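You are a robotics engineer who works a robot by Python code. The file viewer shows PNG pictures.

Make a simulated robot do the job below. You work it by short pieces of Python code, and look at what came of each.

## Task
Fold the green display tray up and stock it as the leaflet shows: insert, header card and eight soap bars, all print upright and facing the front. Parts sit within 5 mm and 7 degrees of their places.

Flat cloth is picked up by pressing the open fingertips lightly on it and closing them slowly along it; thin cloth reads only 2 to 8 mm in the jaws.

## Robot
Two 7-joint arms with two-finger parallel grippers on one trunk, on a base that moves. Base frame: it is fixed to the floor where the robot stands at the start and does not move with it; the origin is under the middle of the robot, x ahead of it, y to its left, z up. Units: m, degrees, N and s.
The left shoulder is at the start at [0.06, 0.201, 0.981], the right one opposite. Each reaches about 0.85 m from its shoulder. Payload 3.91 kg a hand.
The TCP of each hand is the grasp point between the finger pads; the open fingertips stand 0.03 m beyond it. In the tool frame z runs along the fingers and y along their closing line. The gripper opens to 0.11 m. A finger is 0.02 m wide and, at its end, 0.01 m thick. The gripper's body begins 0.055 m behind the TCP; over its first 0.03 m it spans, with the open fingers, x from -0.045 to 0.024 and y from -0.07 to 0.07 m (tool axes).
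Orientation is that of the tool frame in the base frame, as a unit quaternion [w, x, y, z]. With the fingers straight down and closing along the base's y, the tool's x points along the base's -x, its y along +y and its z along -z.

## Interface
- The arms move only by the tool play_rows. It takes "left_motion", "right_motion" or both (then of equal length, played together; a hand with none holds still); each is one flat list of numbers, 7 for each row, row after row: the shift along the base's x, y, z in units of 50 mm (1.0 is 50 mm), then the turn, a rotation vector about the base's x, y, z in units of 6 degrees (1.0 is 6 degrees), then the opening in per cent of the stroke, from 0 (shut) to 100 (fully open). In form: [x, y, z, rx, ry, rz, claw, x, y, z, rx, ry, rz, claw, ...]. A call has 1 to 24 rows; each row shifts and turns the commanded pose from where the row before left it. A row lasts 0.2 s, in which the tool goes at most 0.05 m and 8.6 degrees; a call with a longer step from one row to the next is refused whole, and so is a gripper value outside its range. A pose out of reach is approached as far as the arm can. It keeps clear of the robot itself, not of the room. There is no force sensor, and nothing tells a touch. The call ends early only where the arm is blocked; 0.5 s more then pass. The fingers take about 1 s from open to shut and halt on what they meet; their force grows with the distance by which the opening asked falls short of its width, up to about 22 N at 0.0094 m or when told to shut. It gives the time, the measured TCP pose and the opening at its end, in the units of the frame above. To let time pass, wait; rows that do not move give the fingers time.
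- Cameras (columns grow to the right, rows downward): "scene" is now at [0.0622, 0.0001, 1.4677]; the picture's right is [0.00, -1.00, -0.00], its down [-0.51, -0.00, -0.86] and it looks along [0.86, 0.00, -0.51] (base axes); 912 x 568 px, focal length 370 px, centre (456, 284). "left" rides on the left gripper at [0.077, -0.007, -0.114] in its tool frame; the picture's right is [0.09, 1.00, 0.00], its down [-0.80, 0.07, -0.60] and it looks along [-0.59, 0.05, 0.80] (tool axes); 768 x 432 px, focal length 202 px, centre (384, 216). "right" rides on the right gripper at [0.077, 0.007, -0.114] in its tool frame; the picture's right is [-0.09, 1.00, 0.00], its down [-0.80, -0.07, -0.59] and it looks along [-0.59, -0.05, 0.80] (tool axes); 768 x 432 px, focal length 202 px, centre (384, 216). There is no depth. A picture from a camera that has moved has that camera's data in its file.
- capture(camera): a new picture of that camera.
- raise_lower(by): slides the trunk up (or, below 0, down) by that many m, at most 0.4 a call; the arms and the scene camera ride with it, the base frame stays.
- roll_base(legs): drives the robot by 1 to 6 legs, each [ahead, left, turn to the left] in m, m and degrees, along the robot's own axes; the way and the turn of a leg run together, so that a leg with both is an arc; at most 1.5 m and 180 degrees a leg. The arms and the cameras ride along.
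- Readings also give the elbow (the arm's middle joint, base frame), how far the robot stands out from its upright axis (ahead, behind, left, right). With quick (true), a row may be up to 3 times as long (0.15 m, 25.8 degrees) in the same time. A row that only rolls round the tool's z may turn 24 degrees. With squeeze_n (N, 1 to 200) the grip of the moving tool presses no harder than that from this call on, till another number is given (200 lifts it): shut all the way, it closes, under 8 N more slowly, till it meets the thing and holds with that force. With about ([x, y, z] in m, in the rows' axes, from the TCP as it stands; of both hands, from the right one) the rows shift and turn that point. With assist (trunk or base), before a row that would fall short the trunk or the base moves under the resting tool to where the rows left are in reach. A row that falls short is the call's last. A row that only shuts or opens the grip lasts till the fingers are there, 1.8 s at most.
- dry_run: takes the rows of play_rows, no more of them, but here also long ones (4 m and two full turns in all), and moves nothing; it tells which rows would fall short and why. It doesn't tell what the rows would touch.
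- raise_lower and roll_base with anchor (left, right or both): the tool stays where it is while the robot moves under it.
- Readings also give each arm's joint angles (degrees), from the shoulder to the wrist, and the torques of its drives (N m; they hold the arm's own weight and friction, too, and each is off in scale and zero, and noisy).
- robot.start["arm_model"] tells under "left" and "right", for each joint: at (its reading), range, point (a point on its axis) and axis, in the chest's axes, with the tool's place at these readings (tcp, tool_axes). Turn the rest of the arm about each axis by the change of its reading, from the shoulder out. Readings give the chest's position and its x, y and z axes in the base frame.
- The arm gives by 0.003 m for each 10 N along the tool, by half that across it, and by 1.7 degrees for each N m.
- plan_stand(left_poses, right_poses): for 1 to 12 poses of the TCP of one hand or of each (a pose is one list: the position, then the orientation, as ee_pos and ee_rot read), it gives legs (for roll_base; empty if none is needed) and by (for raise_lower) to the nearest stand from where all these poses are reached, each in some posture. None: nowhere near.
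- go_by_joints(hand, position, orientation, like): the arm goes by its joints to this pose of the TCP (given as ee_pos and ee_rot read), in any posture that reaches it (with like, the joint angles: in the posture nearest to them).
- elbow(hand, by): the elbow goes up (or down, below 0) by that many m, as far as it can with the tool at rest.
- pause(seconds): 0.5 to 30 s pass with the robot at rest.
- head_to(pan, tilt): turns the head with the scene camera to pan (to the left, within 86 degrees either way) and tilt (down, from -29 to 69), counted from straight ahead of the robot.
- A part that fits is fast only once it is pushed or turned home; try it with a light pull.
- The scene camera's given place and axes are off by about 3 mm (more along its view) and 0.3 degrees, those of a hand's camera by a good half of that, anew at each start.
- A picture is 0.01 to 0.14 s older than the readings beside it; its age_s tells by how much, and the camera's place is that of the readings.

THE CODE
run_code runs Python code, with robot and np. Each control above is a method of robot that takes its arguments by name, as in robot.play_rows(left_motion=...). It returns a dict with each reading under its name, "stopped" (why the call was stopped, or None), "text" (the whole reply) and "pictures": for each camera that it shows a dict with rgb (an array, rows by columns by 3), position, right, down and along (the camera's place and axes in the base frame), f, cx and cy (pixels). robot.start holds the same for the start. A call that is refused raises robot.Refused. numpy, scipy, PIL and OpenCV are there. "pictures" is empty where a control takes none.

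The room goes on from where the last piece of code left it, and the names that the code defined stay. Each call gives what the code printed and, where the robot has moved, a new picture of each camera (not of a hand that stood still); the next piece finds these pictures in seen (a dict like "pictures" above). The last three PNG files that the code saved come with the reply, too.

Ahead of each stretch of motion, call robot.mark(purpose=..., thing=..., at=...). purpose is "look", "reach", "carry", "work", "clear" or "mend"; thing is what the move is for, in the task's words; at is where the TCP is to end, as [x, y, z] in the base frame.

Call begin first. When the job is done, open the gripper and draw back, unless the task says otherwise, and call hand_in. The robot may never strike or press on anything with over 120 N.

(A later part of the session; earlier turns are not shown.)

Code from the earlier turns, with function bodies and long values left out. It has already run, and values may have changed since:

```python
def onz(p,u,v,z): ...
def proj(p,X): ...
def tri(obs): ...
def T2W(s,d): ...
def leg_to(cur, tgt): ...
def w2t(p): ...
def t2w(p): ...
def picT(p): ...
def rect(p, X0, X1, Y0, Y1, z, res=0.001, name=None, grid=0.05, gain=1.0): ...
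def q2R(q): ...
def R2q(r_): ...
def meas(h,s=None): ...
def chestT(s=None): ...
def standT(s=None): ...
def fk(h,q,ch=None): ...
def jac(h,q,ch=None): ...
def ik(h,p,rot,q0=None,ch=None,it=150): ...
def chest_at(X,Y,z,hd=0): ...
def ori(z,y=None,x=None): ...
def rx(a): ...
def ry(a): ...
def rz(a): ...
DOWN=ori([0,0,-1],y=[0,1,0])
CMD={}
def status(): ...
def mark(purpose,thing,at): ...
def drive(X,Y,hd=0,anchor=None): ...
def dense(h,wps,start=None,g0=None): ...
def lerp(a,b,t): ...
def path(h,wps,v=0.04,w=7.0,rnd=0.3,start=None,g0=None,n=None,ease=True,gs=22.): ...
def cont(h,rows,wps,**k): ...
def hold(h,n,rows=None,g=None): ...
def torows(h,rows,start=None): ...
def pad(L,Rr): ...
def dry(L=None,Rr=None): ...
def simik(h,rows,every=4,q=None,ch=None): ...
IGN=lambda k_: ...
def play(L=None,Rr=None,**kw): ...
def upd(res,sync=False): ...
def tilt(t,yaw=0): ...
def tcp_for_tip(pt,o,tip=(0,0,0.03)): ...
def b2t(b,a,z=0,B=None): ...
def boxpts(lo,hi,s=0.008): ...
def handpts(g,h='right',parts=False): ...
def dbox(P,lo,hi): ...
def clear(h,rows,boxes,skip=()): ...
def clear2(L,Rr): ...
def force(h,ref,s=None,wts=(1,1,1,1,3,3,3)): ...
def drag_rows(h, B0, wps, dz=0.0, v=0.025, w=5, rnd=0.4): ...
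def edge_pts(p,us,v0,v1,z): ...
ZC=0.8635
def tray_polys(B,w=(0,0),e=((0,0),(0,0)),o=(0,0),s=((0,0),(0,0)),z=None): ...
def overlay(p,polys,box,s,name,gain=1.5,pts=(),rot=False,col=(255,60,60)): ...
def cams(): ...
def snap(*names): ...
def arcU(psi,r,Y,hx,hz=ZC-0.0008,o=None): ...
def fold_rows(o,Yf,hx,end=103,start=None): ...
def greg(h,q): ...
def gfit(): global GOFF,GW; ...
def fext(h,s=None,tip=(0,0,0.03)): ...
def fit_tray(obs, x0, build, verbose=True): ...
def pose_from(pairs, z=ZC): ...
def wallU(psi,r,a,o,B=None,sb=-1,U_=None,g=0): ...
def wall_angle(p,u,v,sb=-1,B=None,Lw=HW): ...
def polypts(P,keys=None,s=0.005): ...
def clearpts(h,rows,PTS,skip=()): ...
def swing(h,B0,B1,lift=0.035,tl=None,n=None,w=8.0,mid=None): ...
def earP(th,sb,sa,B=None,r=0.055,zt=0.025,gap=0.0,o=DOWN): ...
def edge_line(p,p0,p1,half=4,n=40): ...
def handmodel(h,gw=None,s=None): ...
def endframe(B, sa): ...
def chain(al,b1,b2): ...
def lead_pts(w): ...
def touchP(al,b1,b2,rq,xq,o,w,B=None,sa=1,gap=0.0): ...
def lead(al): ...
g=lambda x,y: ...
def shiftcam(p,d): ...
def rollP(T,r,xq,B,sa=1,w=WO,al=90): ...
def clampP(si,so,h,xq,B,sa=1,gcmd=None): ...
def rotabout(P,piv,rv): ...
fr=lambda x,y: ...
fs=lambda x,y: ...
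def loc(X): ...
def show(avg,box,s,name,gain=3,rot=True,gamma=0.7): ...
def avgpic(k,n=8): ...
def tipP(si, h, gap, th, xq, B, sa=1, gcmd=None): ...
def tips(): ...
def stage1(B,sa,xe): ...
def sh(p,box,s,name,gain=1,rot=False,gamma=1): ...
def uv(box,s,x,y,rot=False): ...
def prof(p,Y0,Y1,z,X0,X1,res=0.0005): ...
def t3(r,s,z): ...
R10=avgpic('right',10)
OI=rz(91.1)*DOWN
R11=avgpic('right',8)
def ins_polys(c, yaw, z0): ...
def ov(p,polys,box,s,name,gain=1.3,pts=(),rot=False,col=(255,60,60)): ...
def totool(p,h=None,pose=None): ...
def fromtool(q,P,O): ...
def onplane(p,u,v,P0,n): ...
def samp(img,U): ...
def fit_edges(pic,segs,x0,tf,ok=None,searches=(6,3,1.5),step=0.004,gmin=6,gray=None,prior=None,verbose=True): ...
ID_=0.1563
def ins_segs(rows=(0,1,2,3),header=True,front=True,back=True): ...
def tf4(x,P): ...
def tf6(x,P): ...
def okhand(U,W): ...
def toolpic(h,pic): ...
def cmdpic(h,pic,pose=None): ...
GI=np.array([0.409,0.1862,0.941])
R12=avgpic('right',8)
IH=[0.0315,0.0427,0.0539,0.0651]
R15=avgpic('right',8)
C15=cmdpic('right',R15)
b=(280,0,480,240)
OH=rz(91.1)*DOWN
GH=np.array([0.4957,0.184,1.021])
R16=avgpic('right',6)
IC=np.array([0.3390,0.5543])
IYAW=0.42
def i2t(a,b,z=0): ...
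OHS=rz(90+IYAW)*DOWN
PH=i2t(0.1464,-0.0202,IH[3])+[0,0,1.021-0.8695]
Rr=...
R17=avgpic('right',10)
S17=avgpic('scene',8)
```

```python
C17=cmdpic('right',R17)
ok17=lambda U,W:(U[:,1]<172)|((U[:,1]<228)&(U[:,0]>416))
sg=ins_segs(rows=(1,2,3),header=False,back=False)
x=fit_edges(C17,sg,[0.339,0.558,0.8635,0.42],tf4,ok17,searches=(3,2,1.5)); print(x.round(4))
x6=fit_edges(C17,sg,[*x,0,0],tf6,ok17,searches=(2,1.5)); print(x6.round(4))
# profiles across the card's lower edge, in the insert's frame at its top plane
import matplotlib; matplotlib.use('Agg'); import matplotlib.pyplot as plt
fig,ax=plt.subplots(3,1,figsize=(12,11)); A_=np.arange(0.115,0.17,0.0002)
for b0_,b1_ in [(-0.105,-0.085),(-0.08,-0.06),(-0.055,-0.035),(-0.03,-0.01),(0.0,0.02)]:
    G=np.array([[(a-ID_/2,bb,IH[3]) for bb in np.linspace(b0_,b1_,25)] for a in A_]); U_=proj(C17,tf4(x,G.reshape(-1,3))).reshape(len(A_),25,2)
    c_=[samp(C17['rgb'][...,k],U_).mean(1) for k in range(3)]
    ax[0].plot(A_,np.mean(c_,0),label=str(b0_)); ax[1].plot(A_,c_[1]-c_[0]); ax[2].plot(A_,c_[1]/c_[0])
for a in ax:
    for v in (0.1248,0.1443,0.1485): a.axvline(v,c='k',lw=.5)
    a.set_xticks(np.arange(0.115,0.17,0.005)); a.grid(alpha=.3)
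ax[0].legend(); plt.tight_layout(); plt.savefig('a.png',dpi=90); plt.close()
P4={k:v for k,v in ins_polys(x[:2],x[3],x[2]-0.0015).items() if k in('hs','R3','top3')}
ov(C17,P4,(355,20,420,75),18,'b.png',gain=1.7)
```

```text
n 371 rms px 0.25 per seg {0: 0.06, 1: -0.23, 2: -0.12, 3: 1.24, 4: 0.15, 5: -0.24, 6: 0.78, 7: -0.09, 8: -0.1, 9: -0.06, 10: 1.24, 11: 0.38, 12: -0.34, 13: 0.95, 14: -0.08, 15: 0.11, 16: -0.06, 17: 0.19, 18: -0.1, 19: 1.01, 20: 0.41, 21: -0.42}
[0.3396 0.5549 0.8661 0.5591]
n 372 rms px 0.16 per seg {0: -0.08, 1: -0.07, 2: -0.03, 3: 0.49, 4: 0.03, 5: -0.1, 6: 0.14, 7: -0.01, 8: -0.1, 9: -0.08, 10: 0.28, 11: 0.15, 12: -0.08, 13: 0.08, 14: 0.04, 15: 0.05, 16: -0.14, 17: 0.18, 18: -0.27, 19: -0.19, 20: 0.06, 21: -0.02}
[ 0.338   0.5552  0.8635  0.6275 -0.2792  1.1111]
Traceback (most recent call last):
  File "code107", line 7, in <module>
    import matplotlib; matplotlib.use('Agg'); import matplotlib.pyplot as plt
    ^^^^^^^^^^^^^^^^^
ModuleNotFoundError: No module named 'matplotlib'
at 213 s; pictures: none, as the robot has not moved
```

```python
def tfS(x,P):
    Q=P.copy(); k=np.round((P[:,2]-IH[0])/0.0112); Q[:,2]+=(k-3)*x[4]; Q[:,0]*=1+x[5]; Q[:,1]*=1+x[6]
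    return rz(x[3]).apply(Q)+x[:3]
for nm,pic,x0,sg_,ok_ in [('R10',R10,[0.3865,0.2049,0.8695,1.15],ins_segs(),okhand),('R11',R11,[0.3886,0.2049,0.8695,1.15],ins_segs(),okhand),('R12',cmdpic('right',R12,(GI,OI)),[0.3873,0.2037,0.8695,1.1],ins_segs(),okhand),('R17',C17,[0.3396,0.555,0.8635,0.56],sg,ok17)]:
    z0=x0[2]
    xs=fit_edges(pic,sg_,[*x0,0,0,0],tfS,ok_,searches=(3,2,1.5),prior=lambda x:[(x[2]-z0)*1e5],verbose=True); print(nm,xs.round(4))
A_=np.arange(0.120,0.152,0.0005)
print('a   ',' '.join('%4d'%round(a*1e4) for a in A_[::1] if a>0.139))
for b0_,b1_ in [(-0.105,-0.085),(-0.08,-0.06),(-0.055,-0.035),(-0.03,-0.01),(0.0,0.02)]:
    G=np.array([[(a-ID_/2,bb,IH[3]) for bb in np.linspace(b0_,b1_,25)] for a in A_]); U_=proj(C17,tf6(x6,G.reshape(-1,3))).reshape(len(A_),25,2)
    c_=[samp(C17['rgb'][...,k],U_).mean(1) for k in range(3)]; m=A_>0.139
    print('I   ',' '.join('%4d'%v for v in np.mean(c_,0)[m])); print('g-r ',' '.join('%4d'%(v*10) for v in (c_[1]-c_[0])[m]))
P4=[tf6(x6,np.array([(a0-ID_/2,-bb,IH[3]),(a1-ID_/2,-bb,IH[3]),(a1-ID_/2,bb,IH[3]),(a0-ID_/2,bb,IH[3])])) for a0,a1,bb in [(0.1443,0.1485,0.1208),(0.1066,0.1248,0.1208),(0.0912,0.1563,0.1245)]]
ov(C17,P4,(355,20,420,75),18,'b.png',gain=1.7)
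```

```text
n 494 rms px 0.18 per seg {0: -0.04, 1: 0.04, 2: 0.04, 3: -0.05, 4: -0.01, 5: 0.12, 7: -0.2, 8: -0.04, 9: -0.26, 10: 0.15, 11: -0.08, 12: -0.18, 14: -0.09, 15: -0.17, 16: -0.17, 17: -0.0, 18: -0.12, 19: -0.07, 21: 0.0, 22: -0.2, 23: 0.14, 24: -0.23, 25: 0.16, 26: -0.09, 27: -0.06, 28: -0.06, 30: -0.08, 31: -0.15, 32: 0.32}
R10 [ 0.3865  0.204   0.8695  1.1523 -0.0004  0.0023 -0.0103]
n 380 rms px 0.24 per seg {0: 0.01, 1: -0.11, 2: -0.14, 3: -0.12, 4: -0.08, 5: -0.08, 7: -0.26, 8: -0.06, 9: -0.1, 10: -0.2, 14: -0.3, 15: -0.22, 17: 0.02, 21: -0.01, 22: -0.37, 23: 0.17, 26: 0.18, 30: -0.28, 31: -0.32, 32: 0.16}
R11 [ 0.3887  0.2033  0.8695  1.1198 -0.0002 -0.0016 -0.0137]
n 341 rms px 0.3 per seg {0: -0.03, 1: -0.13, 2: -0.1, 4: 0.01, 5: 0.03, 7: -0.33, 8: -0.18, 9: -0.19, 10: -0.82, 11: 0.06, 12: 0.04, 14: -0.28, 15: -0.36, 17: -0.03, 21: -0.18, 22: -0.46, 23: 0.2, 26: 1.32, 30: -0.33, 31: -0.38, 32: 0.19}
R12 [ 0.3877  0.2028  0.8695  1.093  -0.0004 -0.0077 -0.0574]
n 372 rms px 0.14 per seg {0: -0.07, 1: -0.06, 2: -0.02, 3: 0.16, 4: -0.07, 5: 0.01, 6: 0.08, 7: -0.06, 8: -0.12, 9: -0.15, 10: 0.07, 11: 0.06, 12: 0.03, 13: 0.07, 14: -0.01, 15: 0.04, 16: -0.05, 17: 0.11, 18: -0.1, 19: -0.23, 20: -0.04, 21: 0.07}
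R17 [ 0.3391  0.5552  0.8635  0.5482 -0.0003  0.0082 -0.0038]
a    1395 1400 1405 1410 1415 1420 1425 1430 1435 1440 1445 1450 1455 1460 1465 1470 1475 1480 1485 1490 1495 1500 1505 1510 1515
I      65   63   61   60   61   62   61   61   64   71   79   82   81   80   89  105  115  115  113  112  112  114  117  113   97
g-r   -42  -41  -40  -39  -37  -34  -28  -21  -12   -3    2    4    0   -9  -23  -41  -57  -69  -78  -80  -78  -71  -60  -46  -31
I      63   62   61   61   61   60   59   58   61   67   75   79   78   78   85   99  108  110  109  109  109  111  113  110   96
g-r   -41  -41  -41  -40  -39  -35  -30  -24  -16   -8   -3   -1   -4  -13  -25  -41  -56  -68  -77  -81  -80  -75  -67  -56  -44
I      62   60   59   59   60   61   61   61   63   69   76   80   79   79   86   96  103  106  108  110  110  111  113  112  101
g-r   -38  -38  -37  -37  -36  -34  -30  -24  -17  -10   -4   -1   -3  -10  -20  -35  -49  -61  -72  -77  -77  -74  -67  -57  -47
I      81   80   79   79   79   77   75   74   76   82   90   94   95   96  101  110  118  121  121  116  111  110  120  127  120
g-r   -49  -49  -48  -47  -46  -44  -40  -35  -30  -25  -21  -20  -22  -26  -34  -44  -53  -62  -68  -72  -73  -71  -65  -59  -51
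I     104  103  104  105  106  106  106  105  105  107  111  116  119  121  124  129  134  136  136  132  127  125  131  137  137
g-r   -70  -70  -69  -69  -68  -67  -65  -61  -58  -54  -51  -49  -49  -51  -56  -61  -67  -72  -76  -78  -78  -75  -71  -66  -59
at 213 s; pictures: b.png
```

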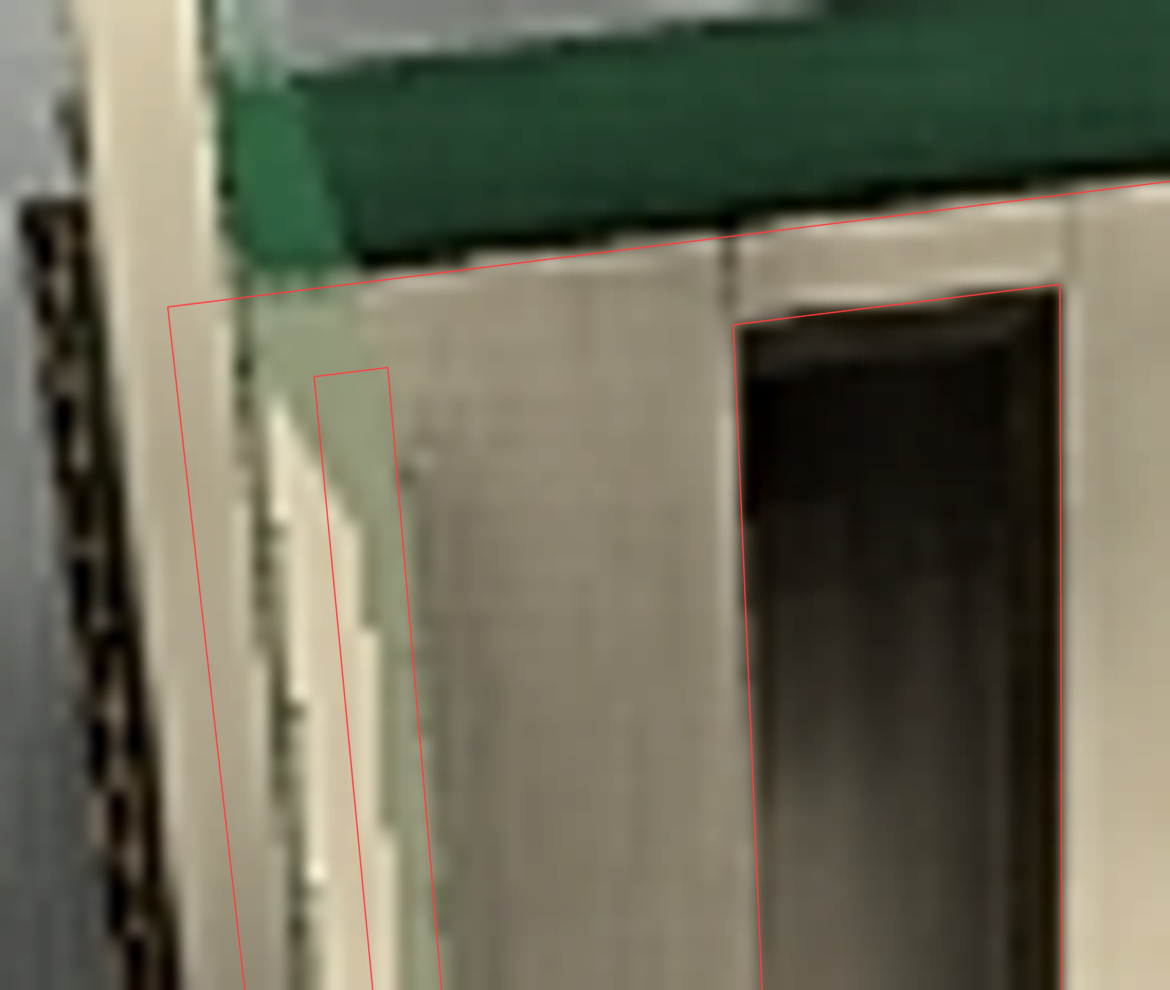

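```python
OHS=rz(90.52)*DOWN; PH2=PH+[0.0015,-0.0012,0]
play(None,[(PH2+[0,0,0.004],OHS,0),(PH2+[0,0,0.002],OHS,0),(PH2+[0,0,-0.001],OHS,0),(PH2+[0,0,-0.005],OHS,0)])
def fx(h,n=6):
    return fext(h)
f=fext('right'); e=meas('right')[0]-CMD['right'][0]; print(f,e.round(4))
R18=avgpic('right',8)
xs=fit_edges(cmdpic('right',R18),sg,[0.339,0.555,0.8635,0.55],tf4,ok17,searches=(3,2,1.5)); print(xs.round(4))
sh(R18,(355,15,420,70),18,'a.png',gain=1.7)
```

```text
[-0.4 -1.6 12.7] [-0.0012 -0.0004  0.0091]
n 388 rms px 0.31 per seg {0: 0.06, 1: -0.2, 2: -0.16, 3: 1.93, 4: 0.08, 5: -0.16, 6: 0.9, 7: -0.13, 8: 0.0, 9: -0.07, 10: 1.86, 11: 0.07, 12: -0.23, 13: 1.13, 14: -0.19, 15: -0.11, 16: -0.05, 17: 0.12, 18: -0.01, 19: 2.15, 20: 0.17, 21: -0.36}
[0.3386 0.5537 0.8588 0.5811]
at 214 s; pictures: scene, a.png
```

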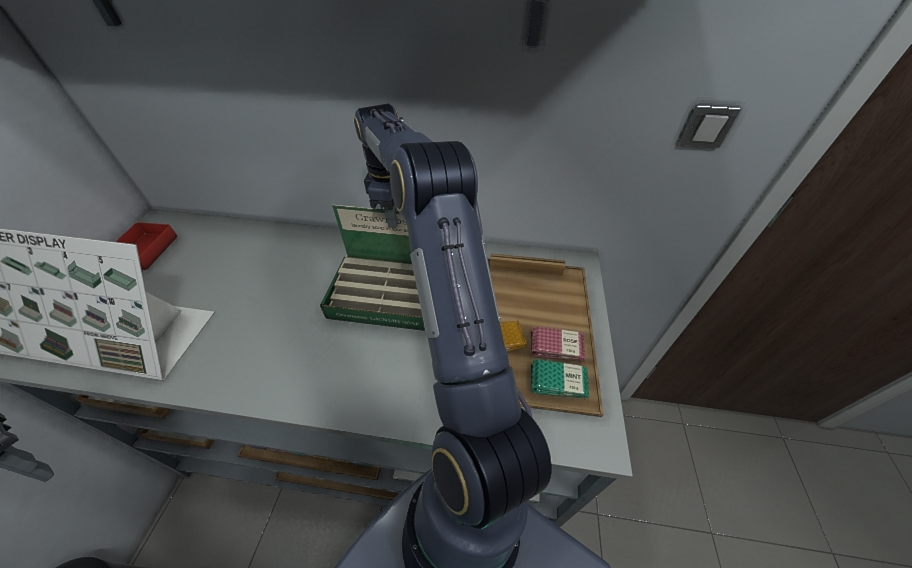

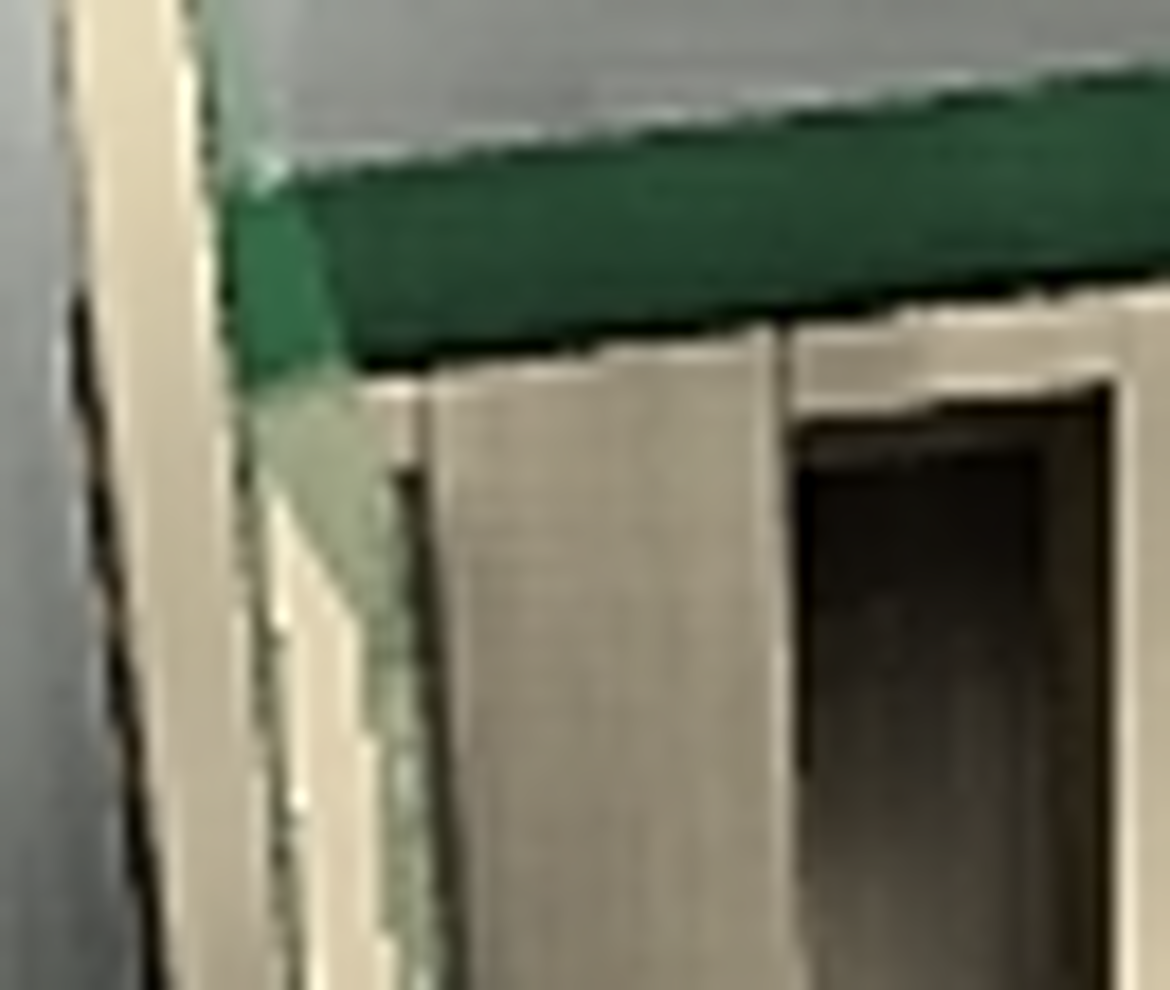

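```python
CORN=np.array([0.099,0,0.152])
def card_pose(corner,t): 
    o=rz(0.52)*rx(t)*rz(90)*DOWN; return corner-o.apply(CORN),o
c0=PH2+OHS.apply(CORN); c0[2]=0.932; print(c0)
c1=c0+[-0.0006,0.003,0.003]
mark('mend','header card',PH2-[0,0,0.04])
play(None,[(PH2+[0,0,0.004],OHS,0),(*card_pose(c0+[-0.0003,0.001,0.004],1.0),0),(*card_pose(c1,2.0),0)])
status(); print(fext('right'))
R19=avgpic('right',10)
xs=fit_edges(cmdpic('right',R19),sg,[0.339,0.555,0.8655,0.55],tf4,ok17,searches=(3,2,1.5)); print(xs.round(4))
sh(R19,(355,5,420,70),16,'a.png',gain=1.7); sh(R19,(365,70,430,185),9,'b.png',gain=1.7)
```

```text
[0.4098 0.4344 0.932 ]
left pos [-0.2159  0.793   1.1587] err mm [ 0.5 -0.4 -0.6] deg [0. 0. 0.] w 0.0447 q [-21.7, 26.4, -5.1, 85.2, -17.7, 75.1, 22.5] tau [-3.29, -10.05, 1.93, -5.68, 0.0, 0.05, -0.05] elb [-0.443  0.591  1.447]
right pos [0.4085 0.5309 1.0903] err mm [ 0.2 -0.1 -0.1] deg [-0.1  0.1 -0. ] w 0.0022 q [24.6, 39.9, -12.4, 50.1, -7.1, 78.6, -59.9] tau [-4.87, -17.12, 0.69, -6.89, 0.03, 0.07, -0.04] elb [0.144 0.365 1.354]
stand [-0.3084  0.2984 63.8   ] chest z 1.1404 t 215.4
[ 0.1  0.2 -1.3]
n 374 rms px 0.23 per seg {0: 0.04, 1: -0.2, 2: -0.09, 3: 1.05, 4: 0.16, 5: -0.31, 6: 0.44, 7: -0.07, 8: -0.1, 9: -0.01, 10: 0.98, 11: 0.29, 12: -0.31, 13: 0.62, 14: -0.15, 15: 0.09, 16: -0.15, 17: -0.03, 18: -0.14, 19: 0.86, 20: 0.48, 21: -0.44}
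[0.3385 0.5556 0.8649 0.5871]
at 215 s; pictures: scene, right, a.png, b.png
```

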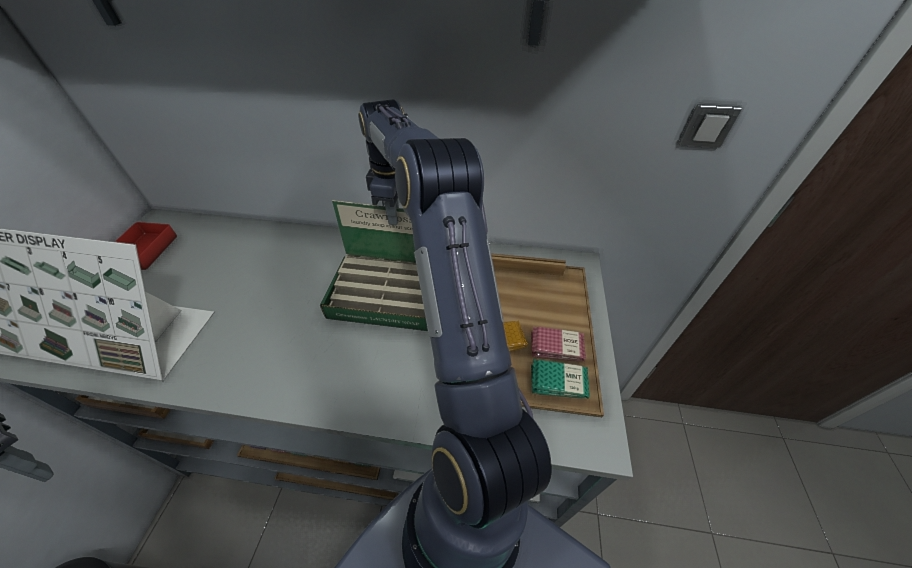

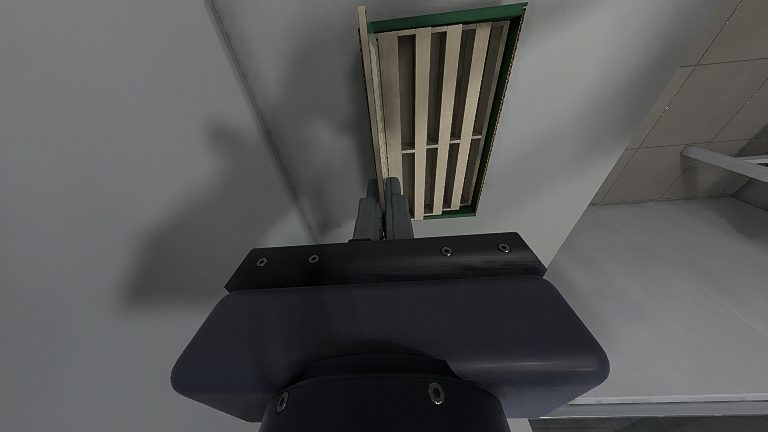

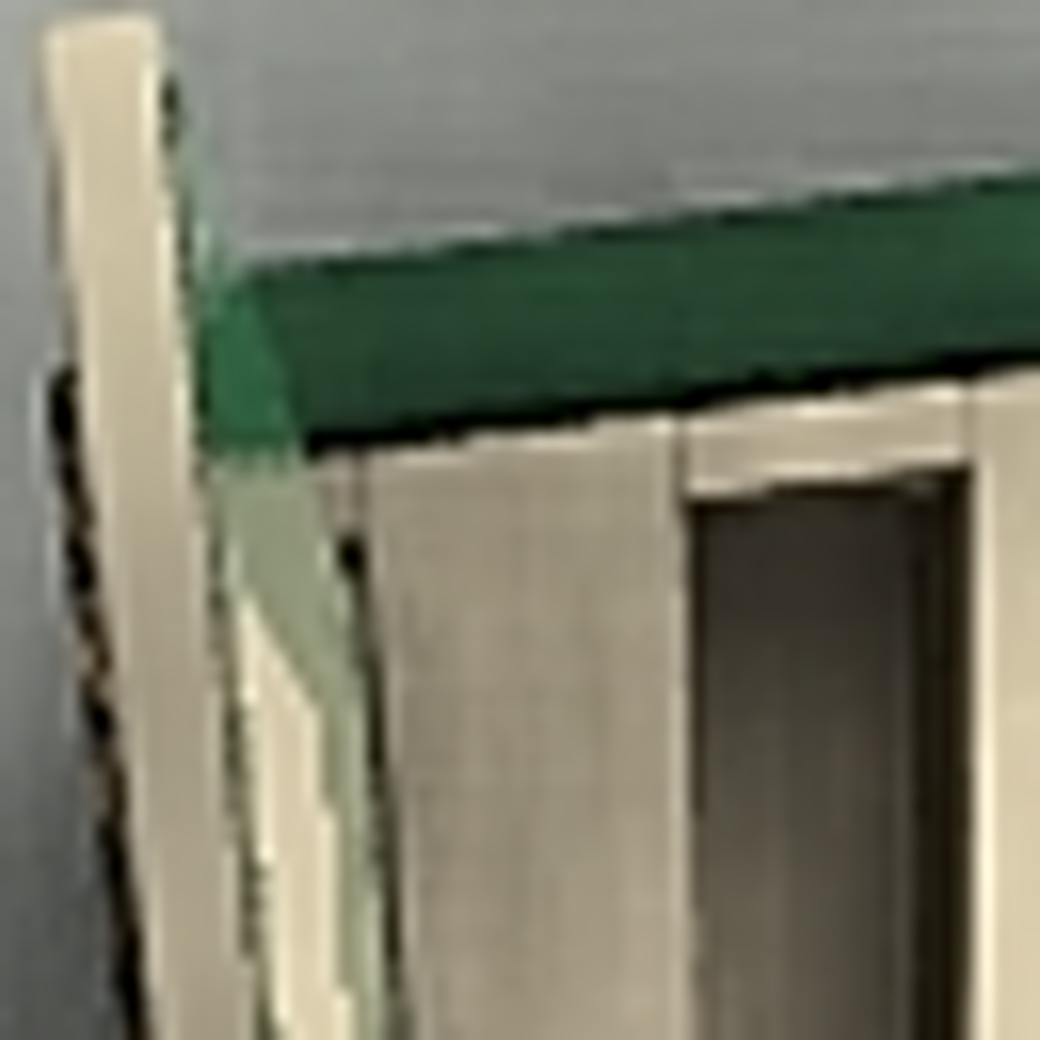

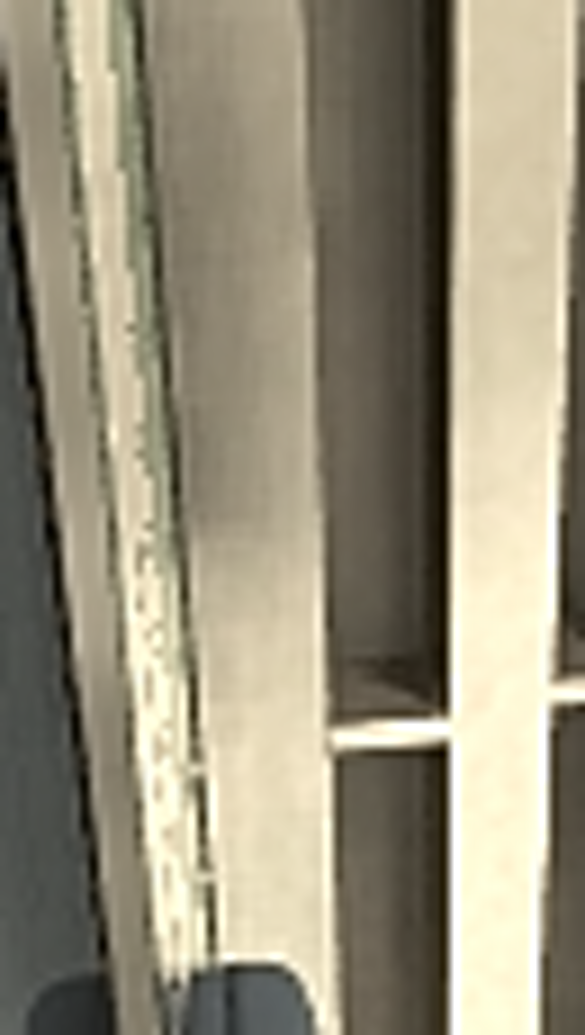

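```python
c2=c1+[-0.0002,0,-0.008]
play(None,[(*card_pose(c1+[-0.0002,0,-0.002],2.0),0),(*card_pose(c1+[-0.0002,0,-0.005],2.0),0),(*card_pose(c2,2.0),0)])
f=fext('right'); e=meas('right')[0]-CMD['right'][0]; print(f,e.round(4))
R20=avgpic('right',8)
if f[2]<1.5 and e[2]<0.002:
    c3=c2+[0,-0.0038,0]
    play(None,[(*card_pose(c2+[0,-0.002,0],2.0),0),(*card_pose(c3,1.8),0)])
    f=fext('right'); e=meas('right')[0]-CMD['right'][0]; print(f,e.round(4))
R21=avgpic('right',8)
for p_ in (R21,):
    xs=fit_edges(cmdpic('right',p_),sg,[0.339,0.555,0.8655,0.55],tf4,ok17,searches=(3,2,1.5)); print(xs.round(4))
sh(R20,(355,5,420,70),16,'a.png',gain=1.7); sh(R21,(355,5,420,70),16,'b.png',gain=1.7)
```

```text
[-0.2 -0.1 -1.1] [ 0.0015 -0.0009  0.0005]
[-0.1 -0.1 -1.1] [ 0.0002  0.0002 -0.0001]
n 370 rms px 0.24 per seg {0: 0.04, 1: -0.2, 2: -0.15, 3: 1.19, 4: 0.23, 5: -0.4, 6: 0.67, 7: -0.07, 8: -0.11, 9: -0.03, 10: 0.88, 11: 0.34, 12: -0.37, 13: 0.85, 14: -0.13, 15: -0.06, 16: -0.22, 17: 0.17, 18: -0.05, 19: 0.95, 20: 0.33, 21: -0.45}
[0.339  0.5545 0.8651 0.5653]
at 217 s; pictures: scene, right, a.png, b.png
```

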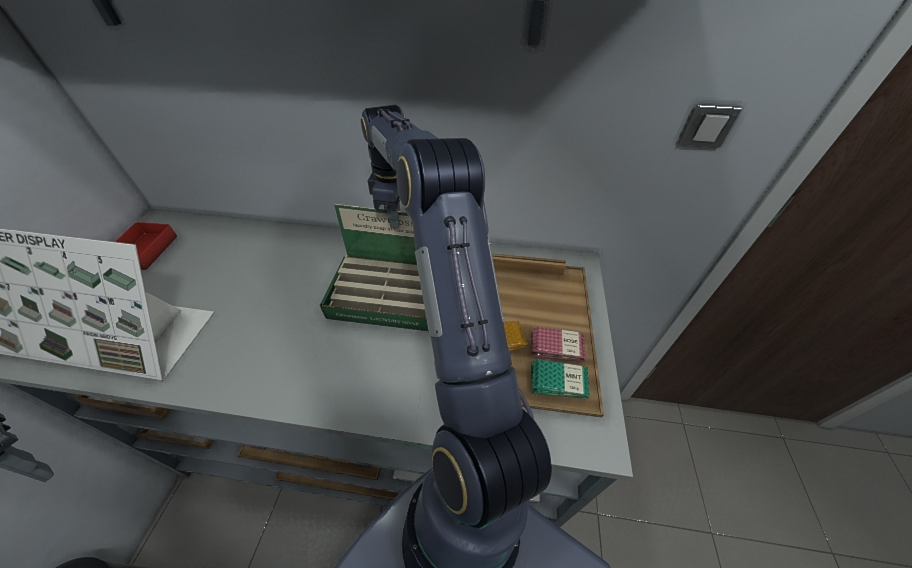

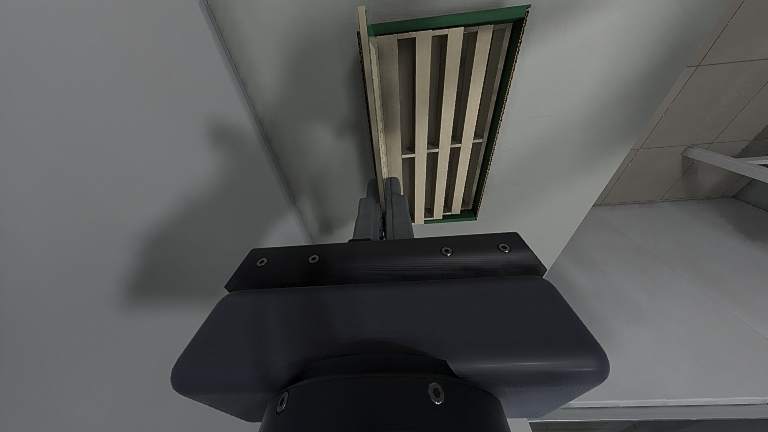

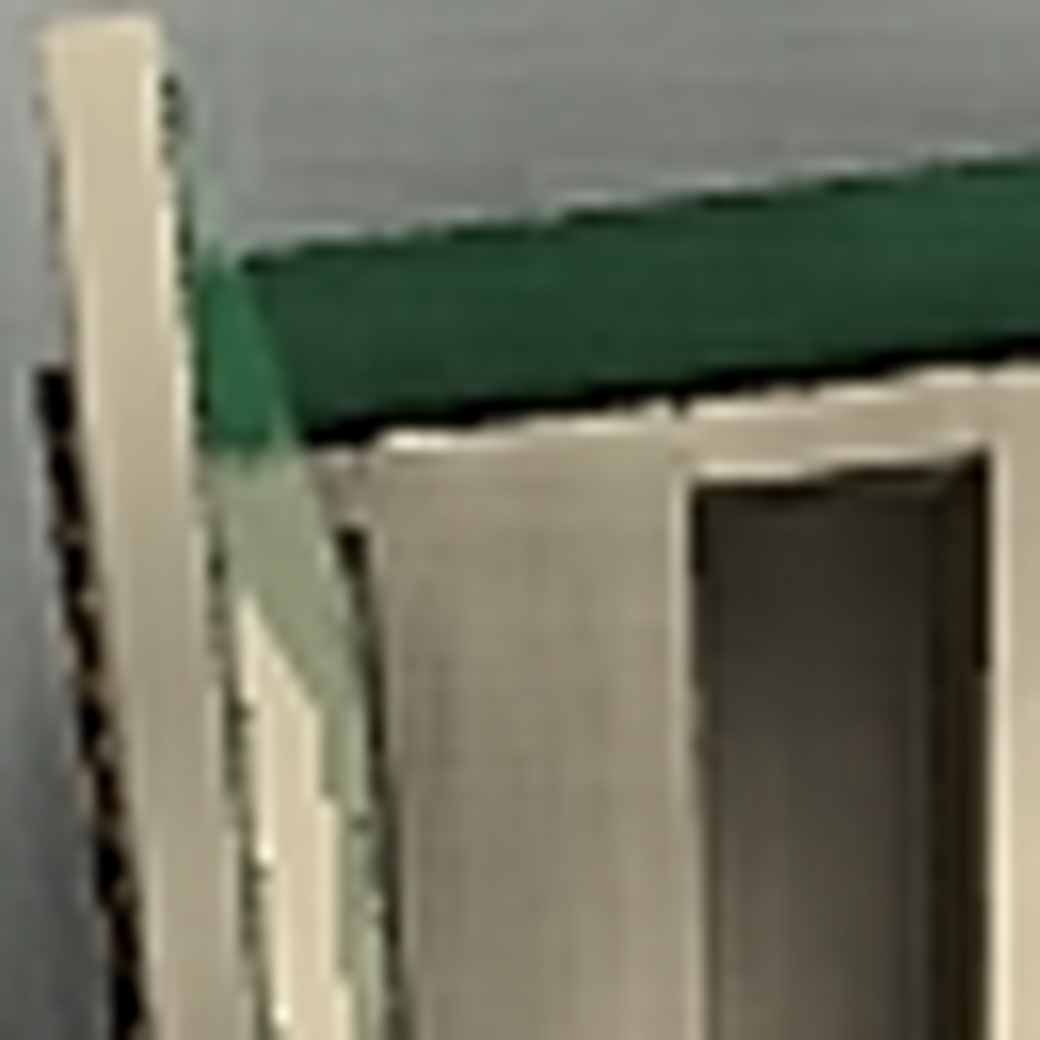

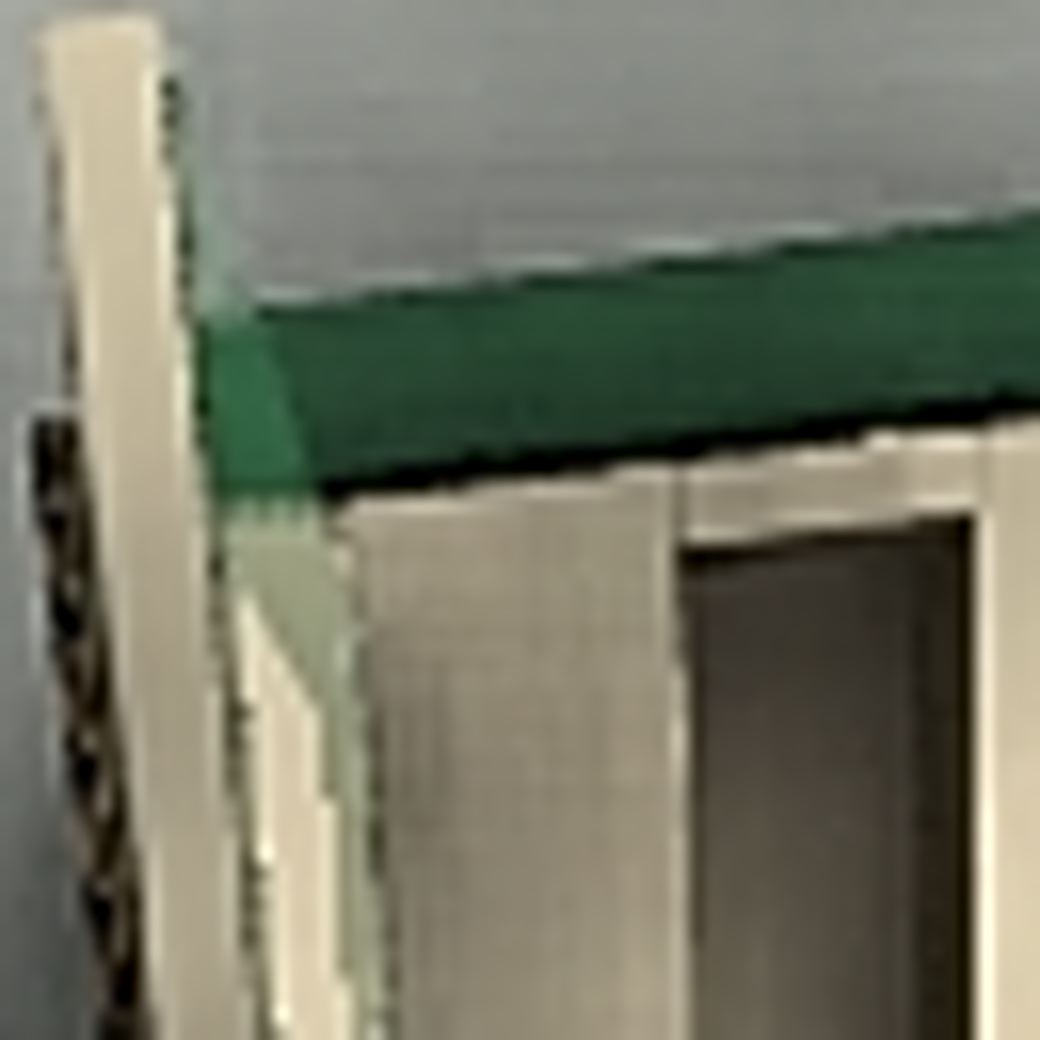

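```python
c4=c3+[0.0002,-0.0008,-0.001]
mark('carry','header card',PH2-[0,0,0.04])
play(None,[(*card_pose(c4,1.3),0),(*card_pose(c4,0.6),0),(*card_pose(c4+[0,0,-0.001],0.0),0)])
f=fext('right'); e=meas('right')[0]-CMD['right'][0]; print(f,e.round(4))
if f[2]<1.5 and e[2]<0.002:
    c5=c4+[0,0.0006,0]
    play(None,[(*card_pose(c5+[0,0,-z],0.0),0) for z in (0.006,0.013,0.020,0.024)])
    f=fext('right'); e=meas('right')[0]-CMD['right'][0]; print(f,e.round(4))
status()
R22=avgpic('right',8)
xs=fit_edges(cmdpic('right',R22),sg,[0.339,0.555,0.8655,0.55],tf4,ok17,searches=(3,2,1.5)); print(xs.round(4))
sh(R22,(355,5,420,70),16,'a.png',gain=1.7)
```

```text
[-0.3 -0.1 -0.8] [0.001  0.0008 0.0001]
[-0.3 -0.3 -1.6] [0.0011 0.0007 0.0002]
left pos [-0.216   0.7929  1.1587] err mm [ 0.4 -0.5 -0.6] deg [0. 0. 0.] w 0.0447 q [-21.7, 26.4, -5.1, 85.2, -17.7, 75.0, 22.5] tau [-3.48, -10.1, 2.25, -5.79, -0.02, 0.02, -0.04] elb [-0.443  0.591  1.447]
right pos [0.4094 0.5331 1.0542] err mm [1.1 0.7 0.2] deg [ 0.  0. -0.] w 0.0022 q [24.7, 42.5, -12.9, 52.3, -8.1, 74.6, -59.0] tau [-5.83, -17.71, 0.48, -6.41, -0.09, -0.1, 0.03] elb [0.152 0.37  1.341]
stand [-0.3084  0.2984 63.7   ] chest z 1.1404 t 219.3
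n 378 rms px 0.26 per seg {0: 0.03, 1: -0.24, 2: -0.13, 3: 1.25, 4: 0.35, 5: -0.49, 6: 0.99, 7: -0.1, 8: -0.06, 9: -0.02, 10: 0.89, 11: 0.45, 12: -0.52, 14: -0.16, 15: -0.02, 16: -0.13, 17: 0.04, 18: 0.04, 19: 1.05, 20: 0.61, 21: -0.68}
[0.3387 0.5542 0.8653 0.5554]
at 219 s; pictures: scene, right, a.png
```

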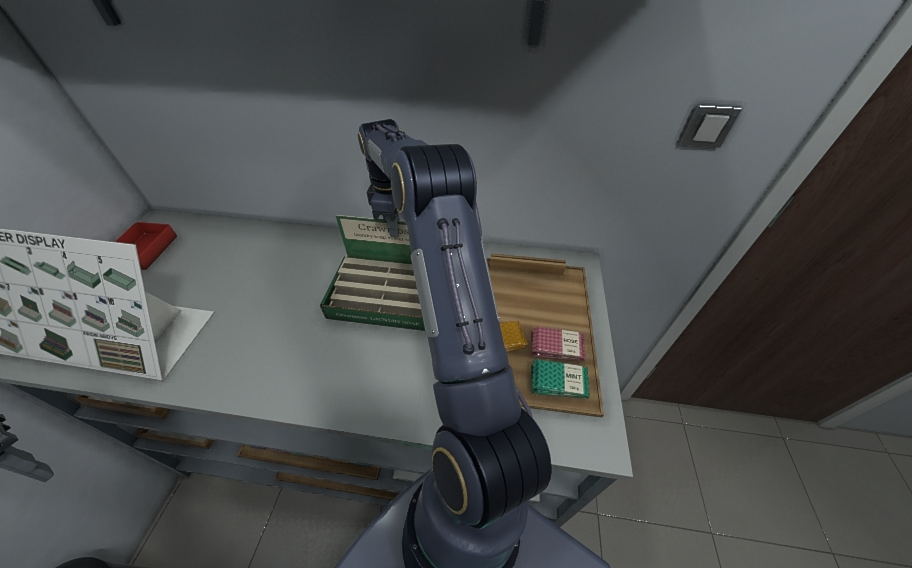

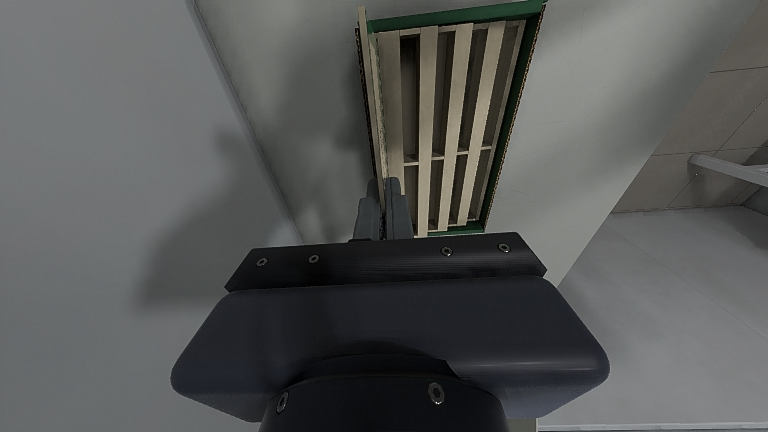

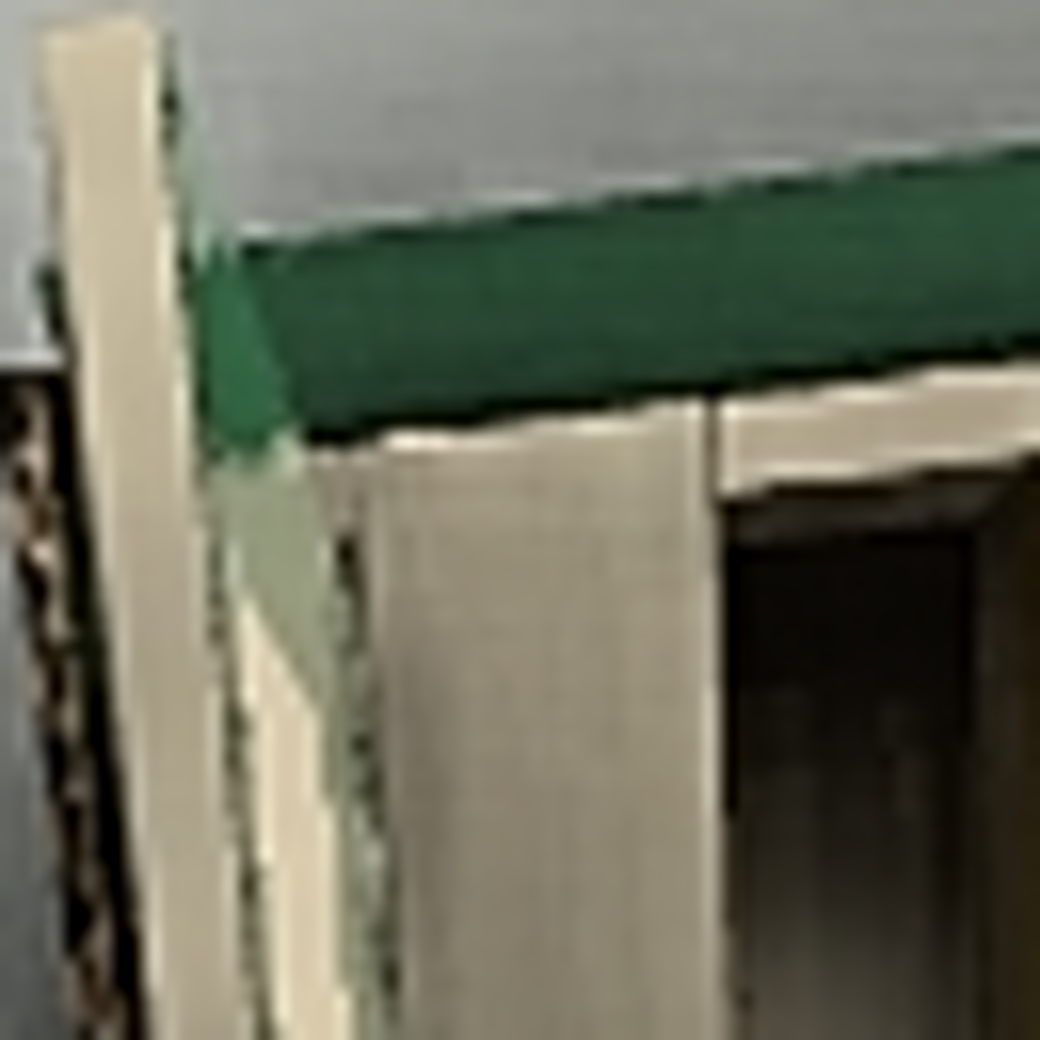

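```python
for z in (0.033,0.042,0.050,0.057,0.062):
    play(None,[(*card_pose(c5+[0,0,-z],0.0),0)])
    f=fext('right'); e=meas('right')[0]-CMD['right'][0]; print(z,f,e.round(4),meas('right')[0].round(4))
    if f[2]>2 and e[2]>0.001: break
S23=avgpic('scene',8); sh(S23,(305,200,465,340),8,'b.png',gain=1.6)
```

```text
0.033 [-0.2 -0.  -0.7] [ 0.      0.0009 -0.0013] [0.4083 0.5333 1.0437]
0.042 [-0.1 -0.1 -1.1] [ 0.0004 -0.0001 -0.001 ] [0.4087 0.5323 1.035 ]
0.05 [-0.9 -0.8  8.7] [0.0009 0.0009 0.0055] [0.4092 0.5334 1.0335]
at 221 s; pictures: scene, right, b.png
```

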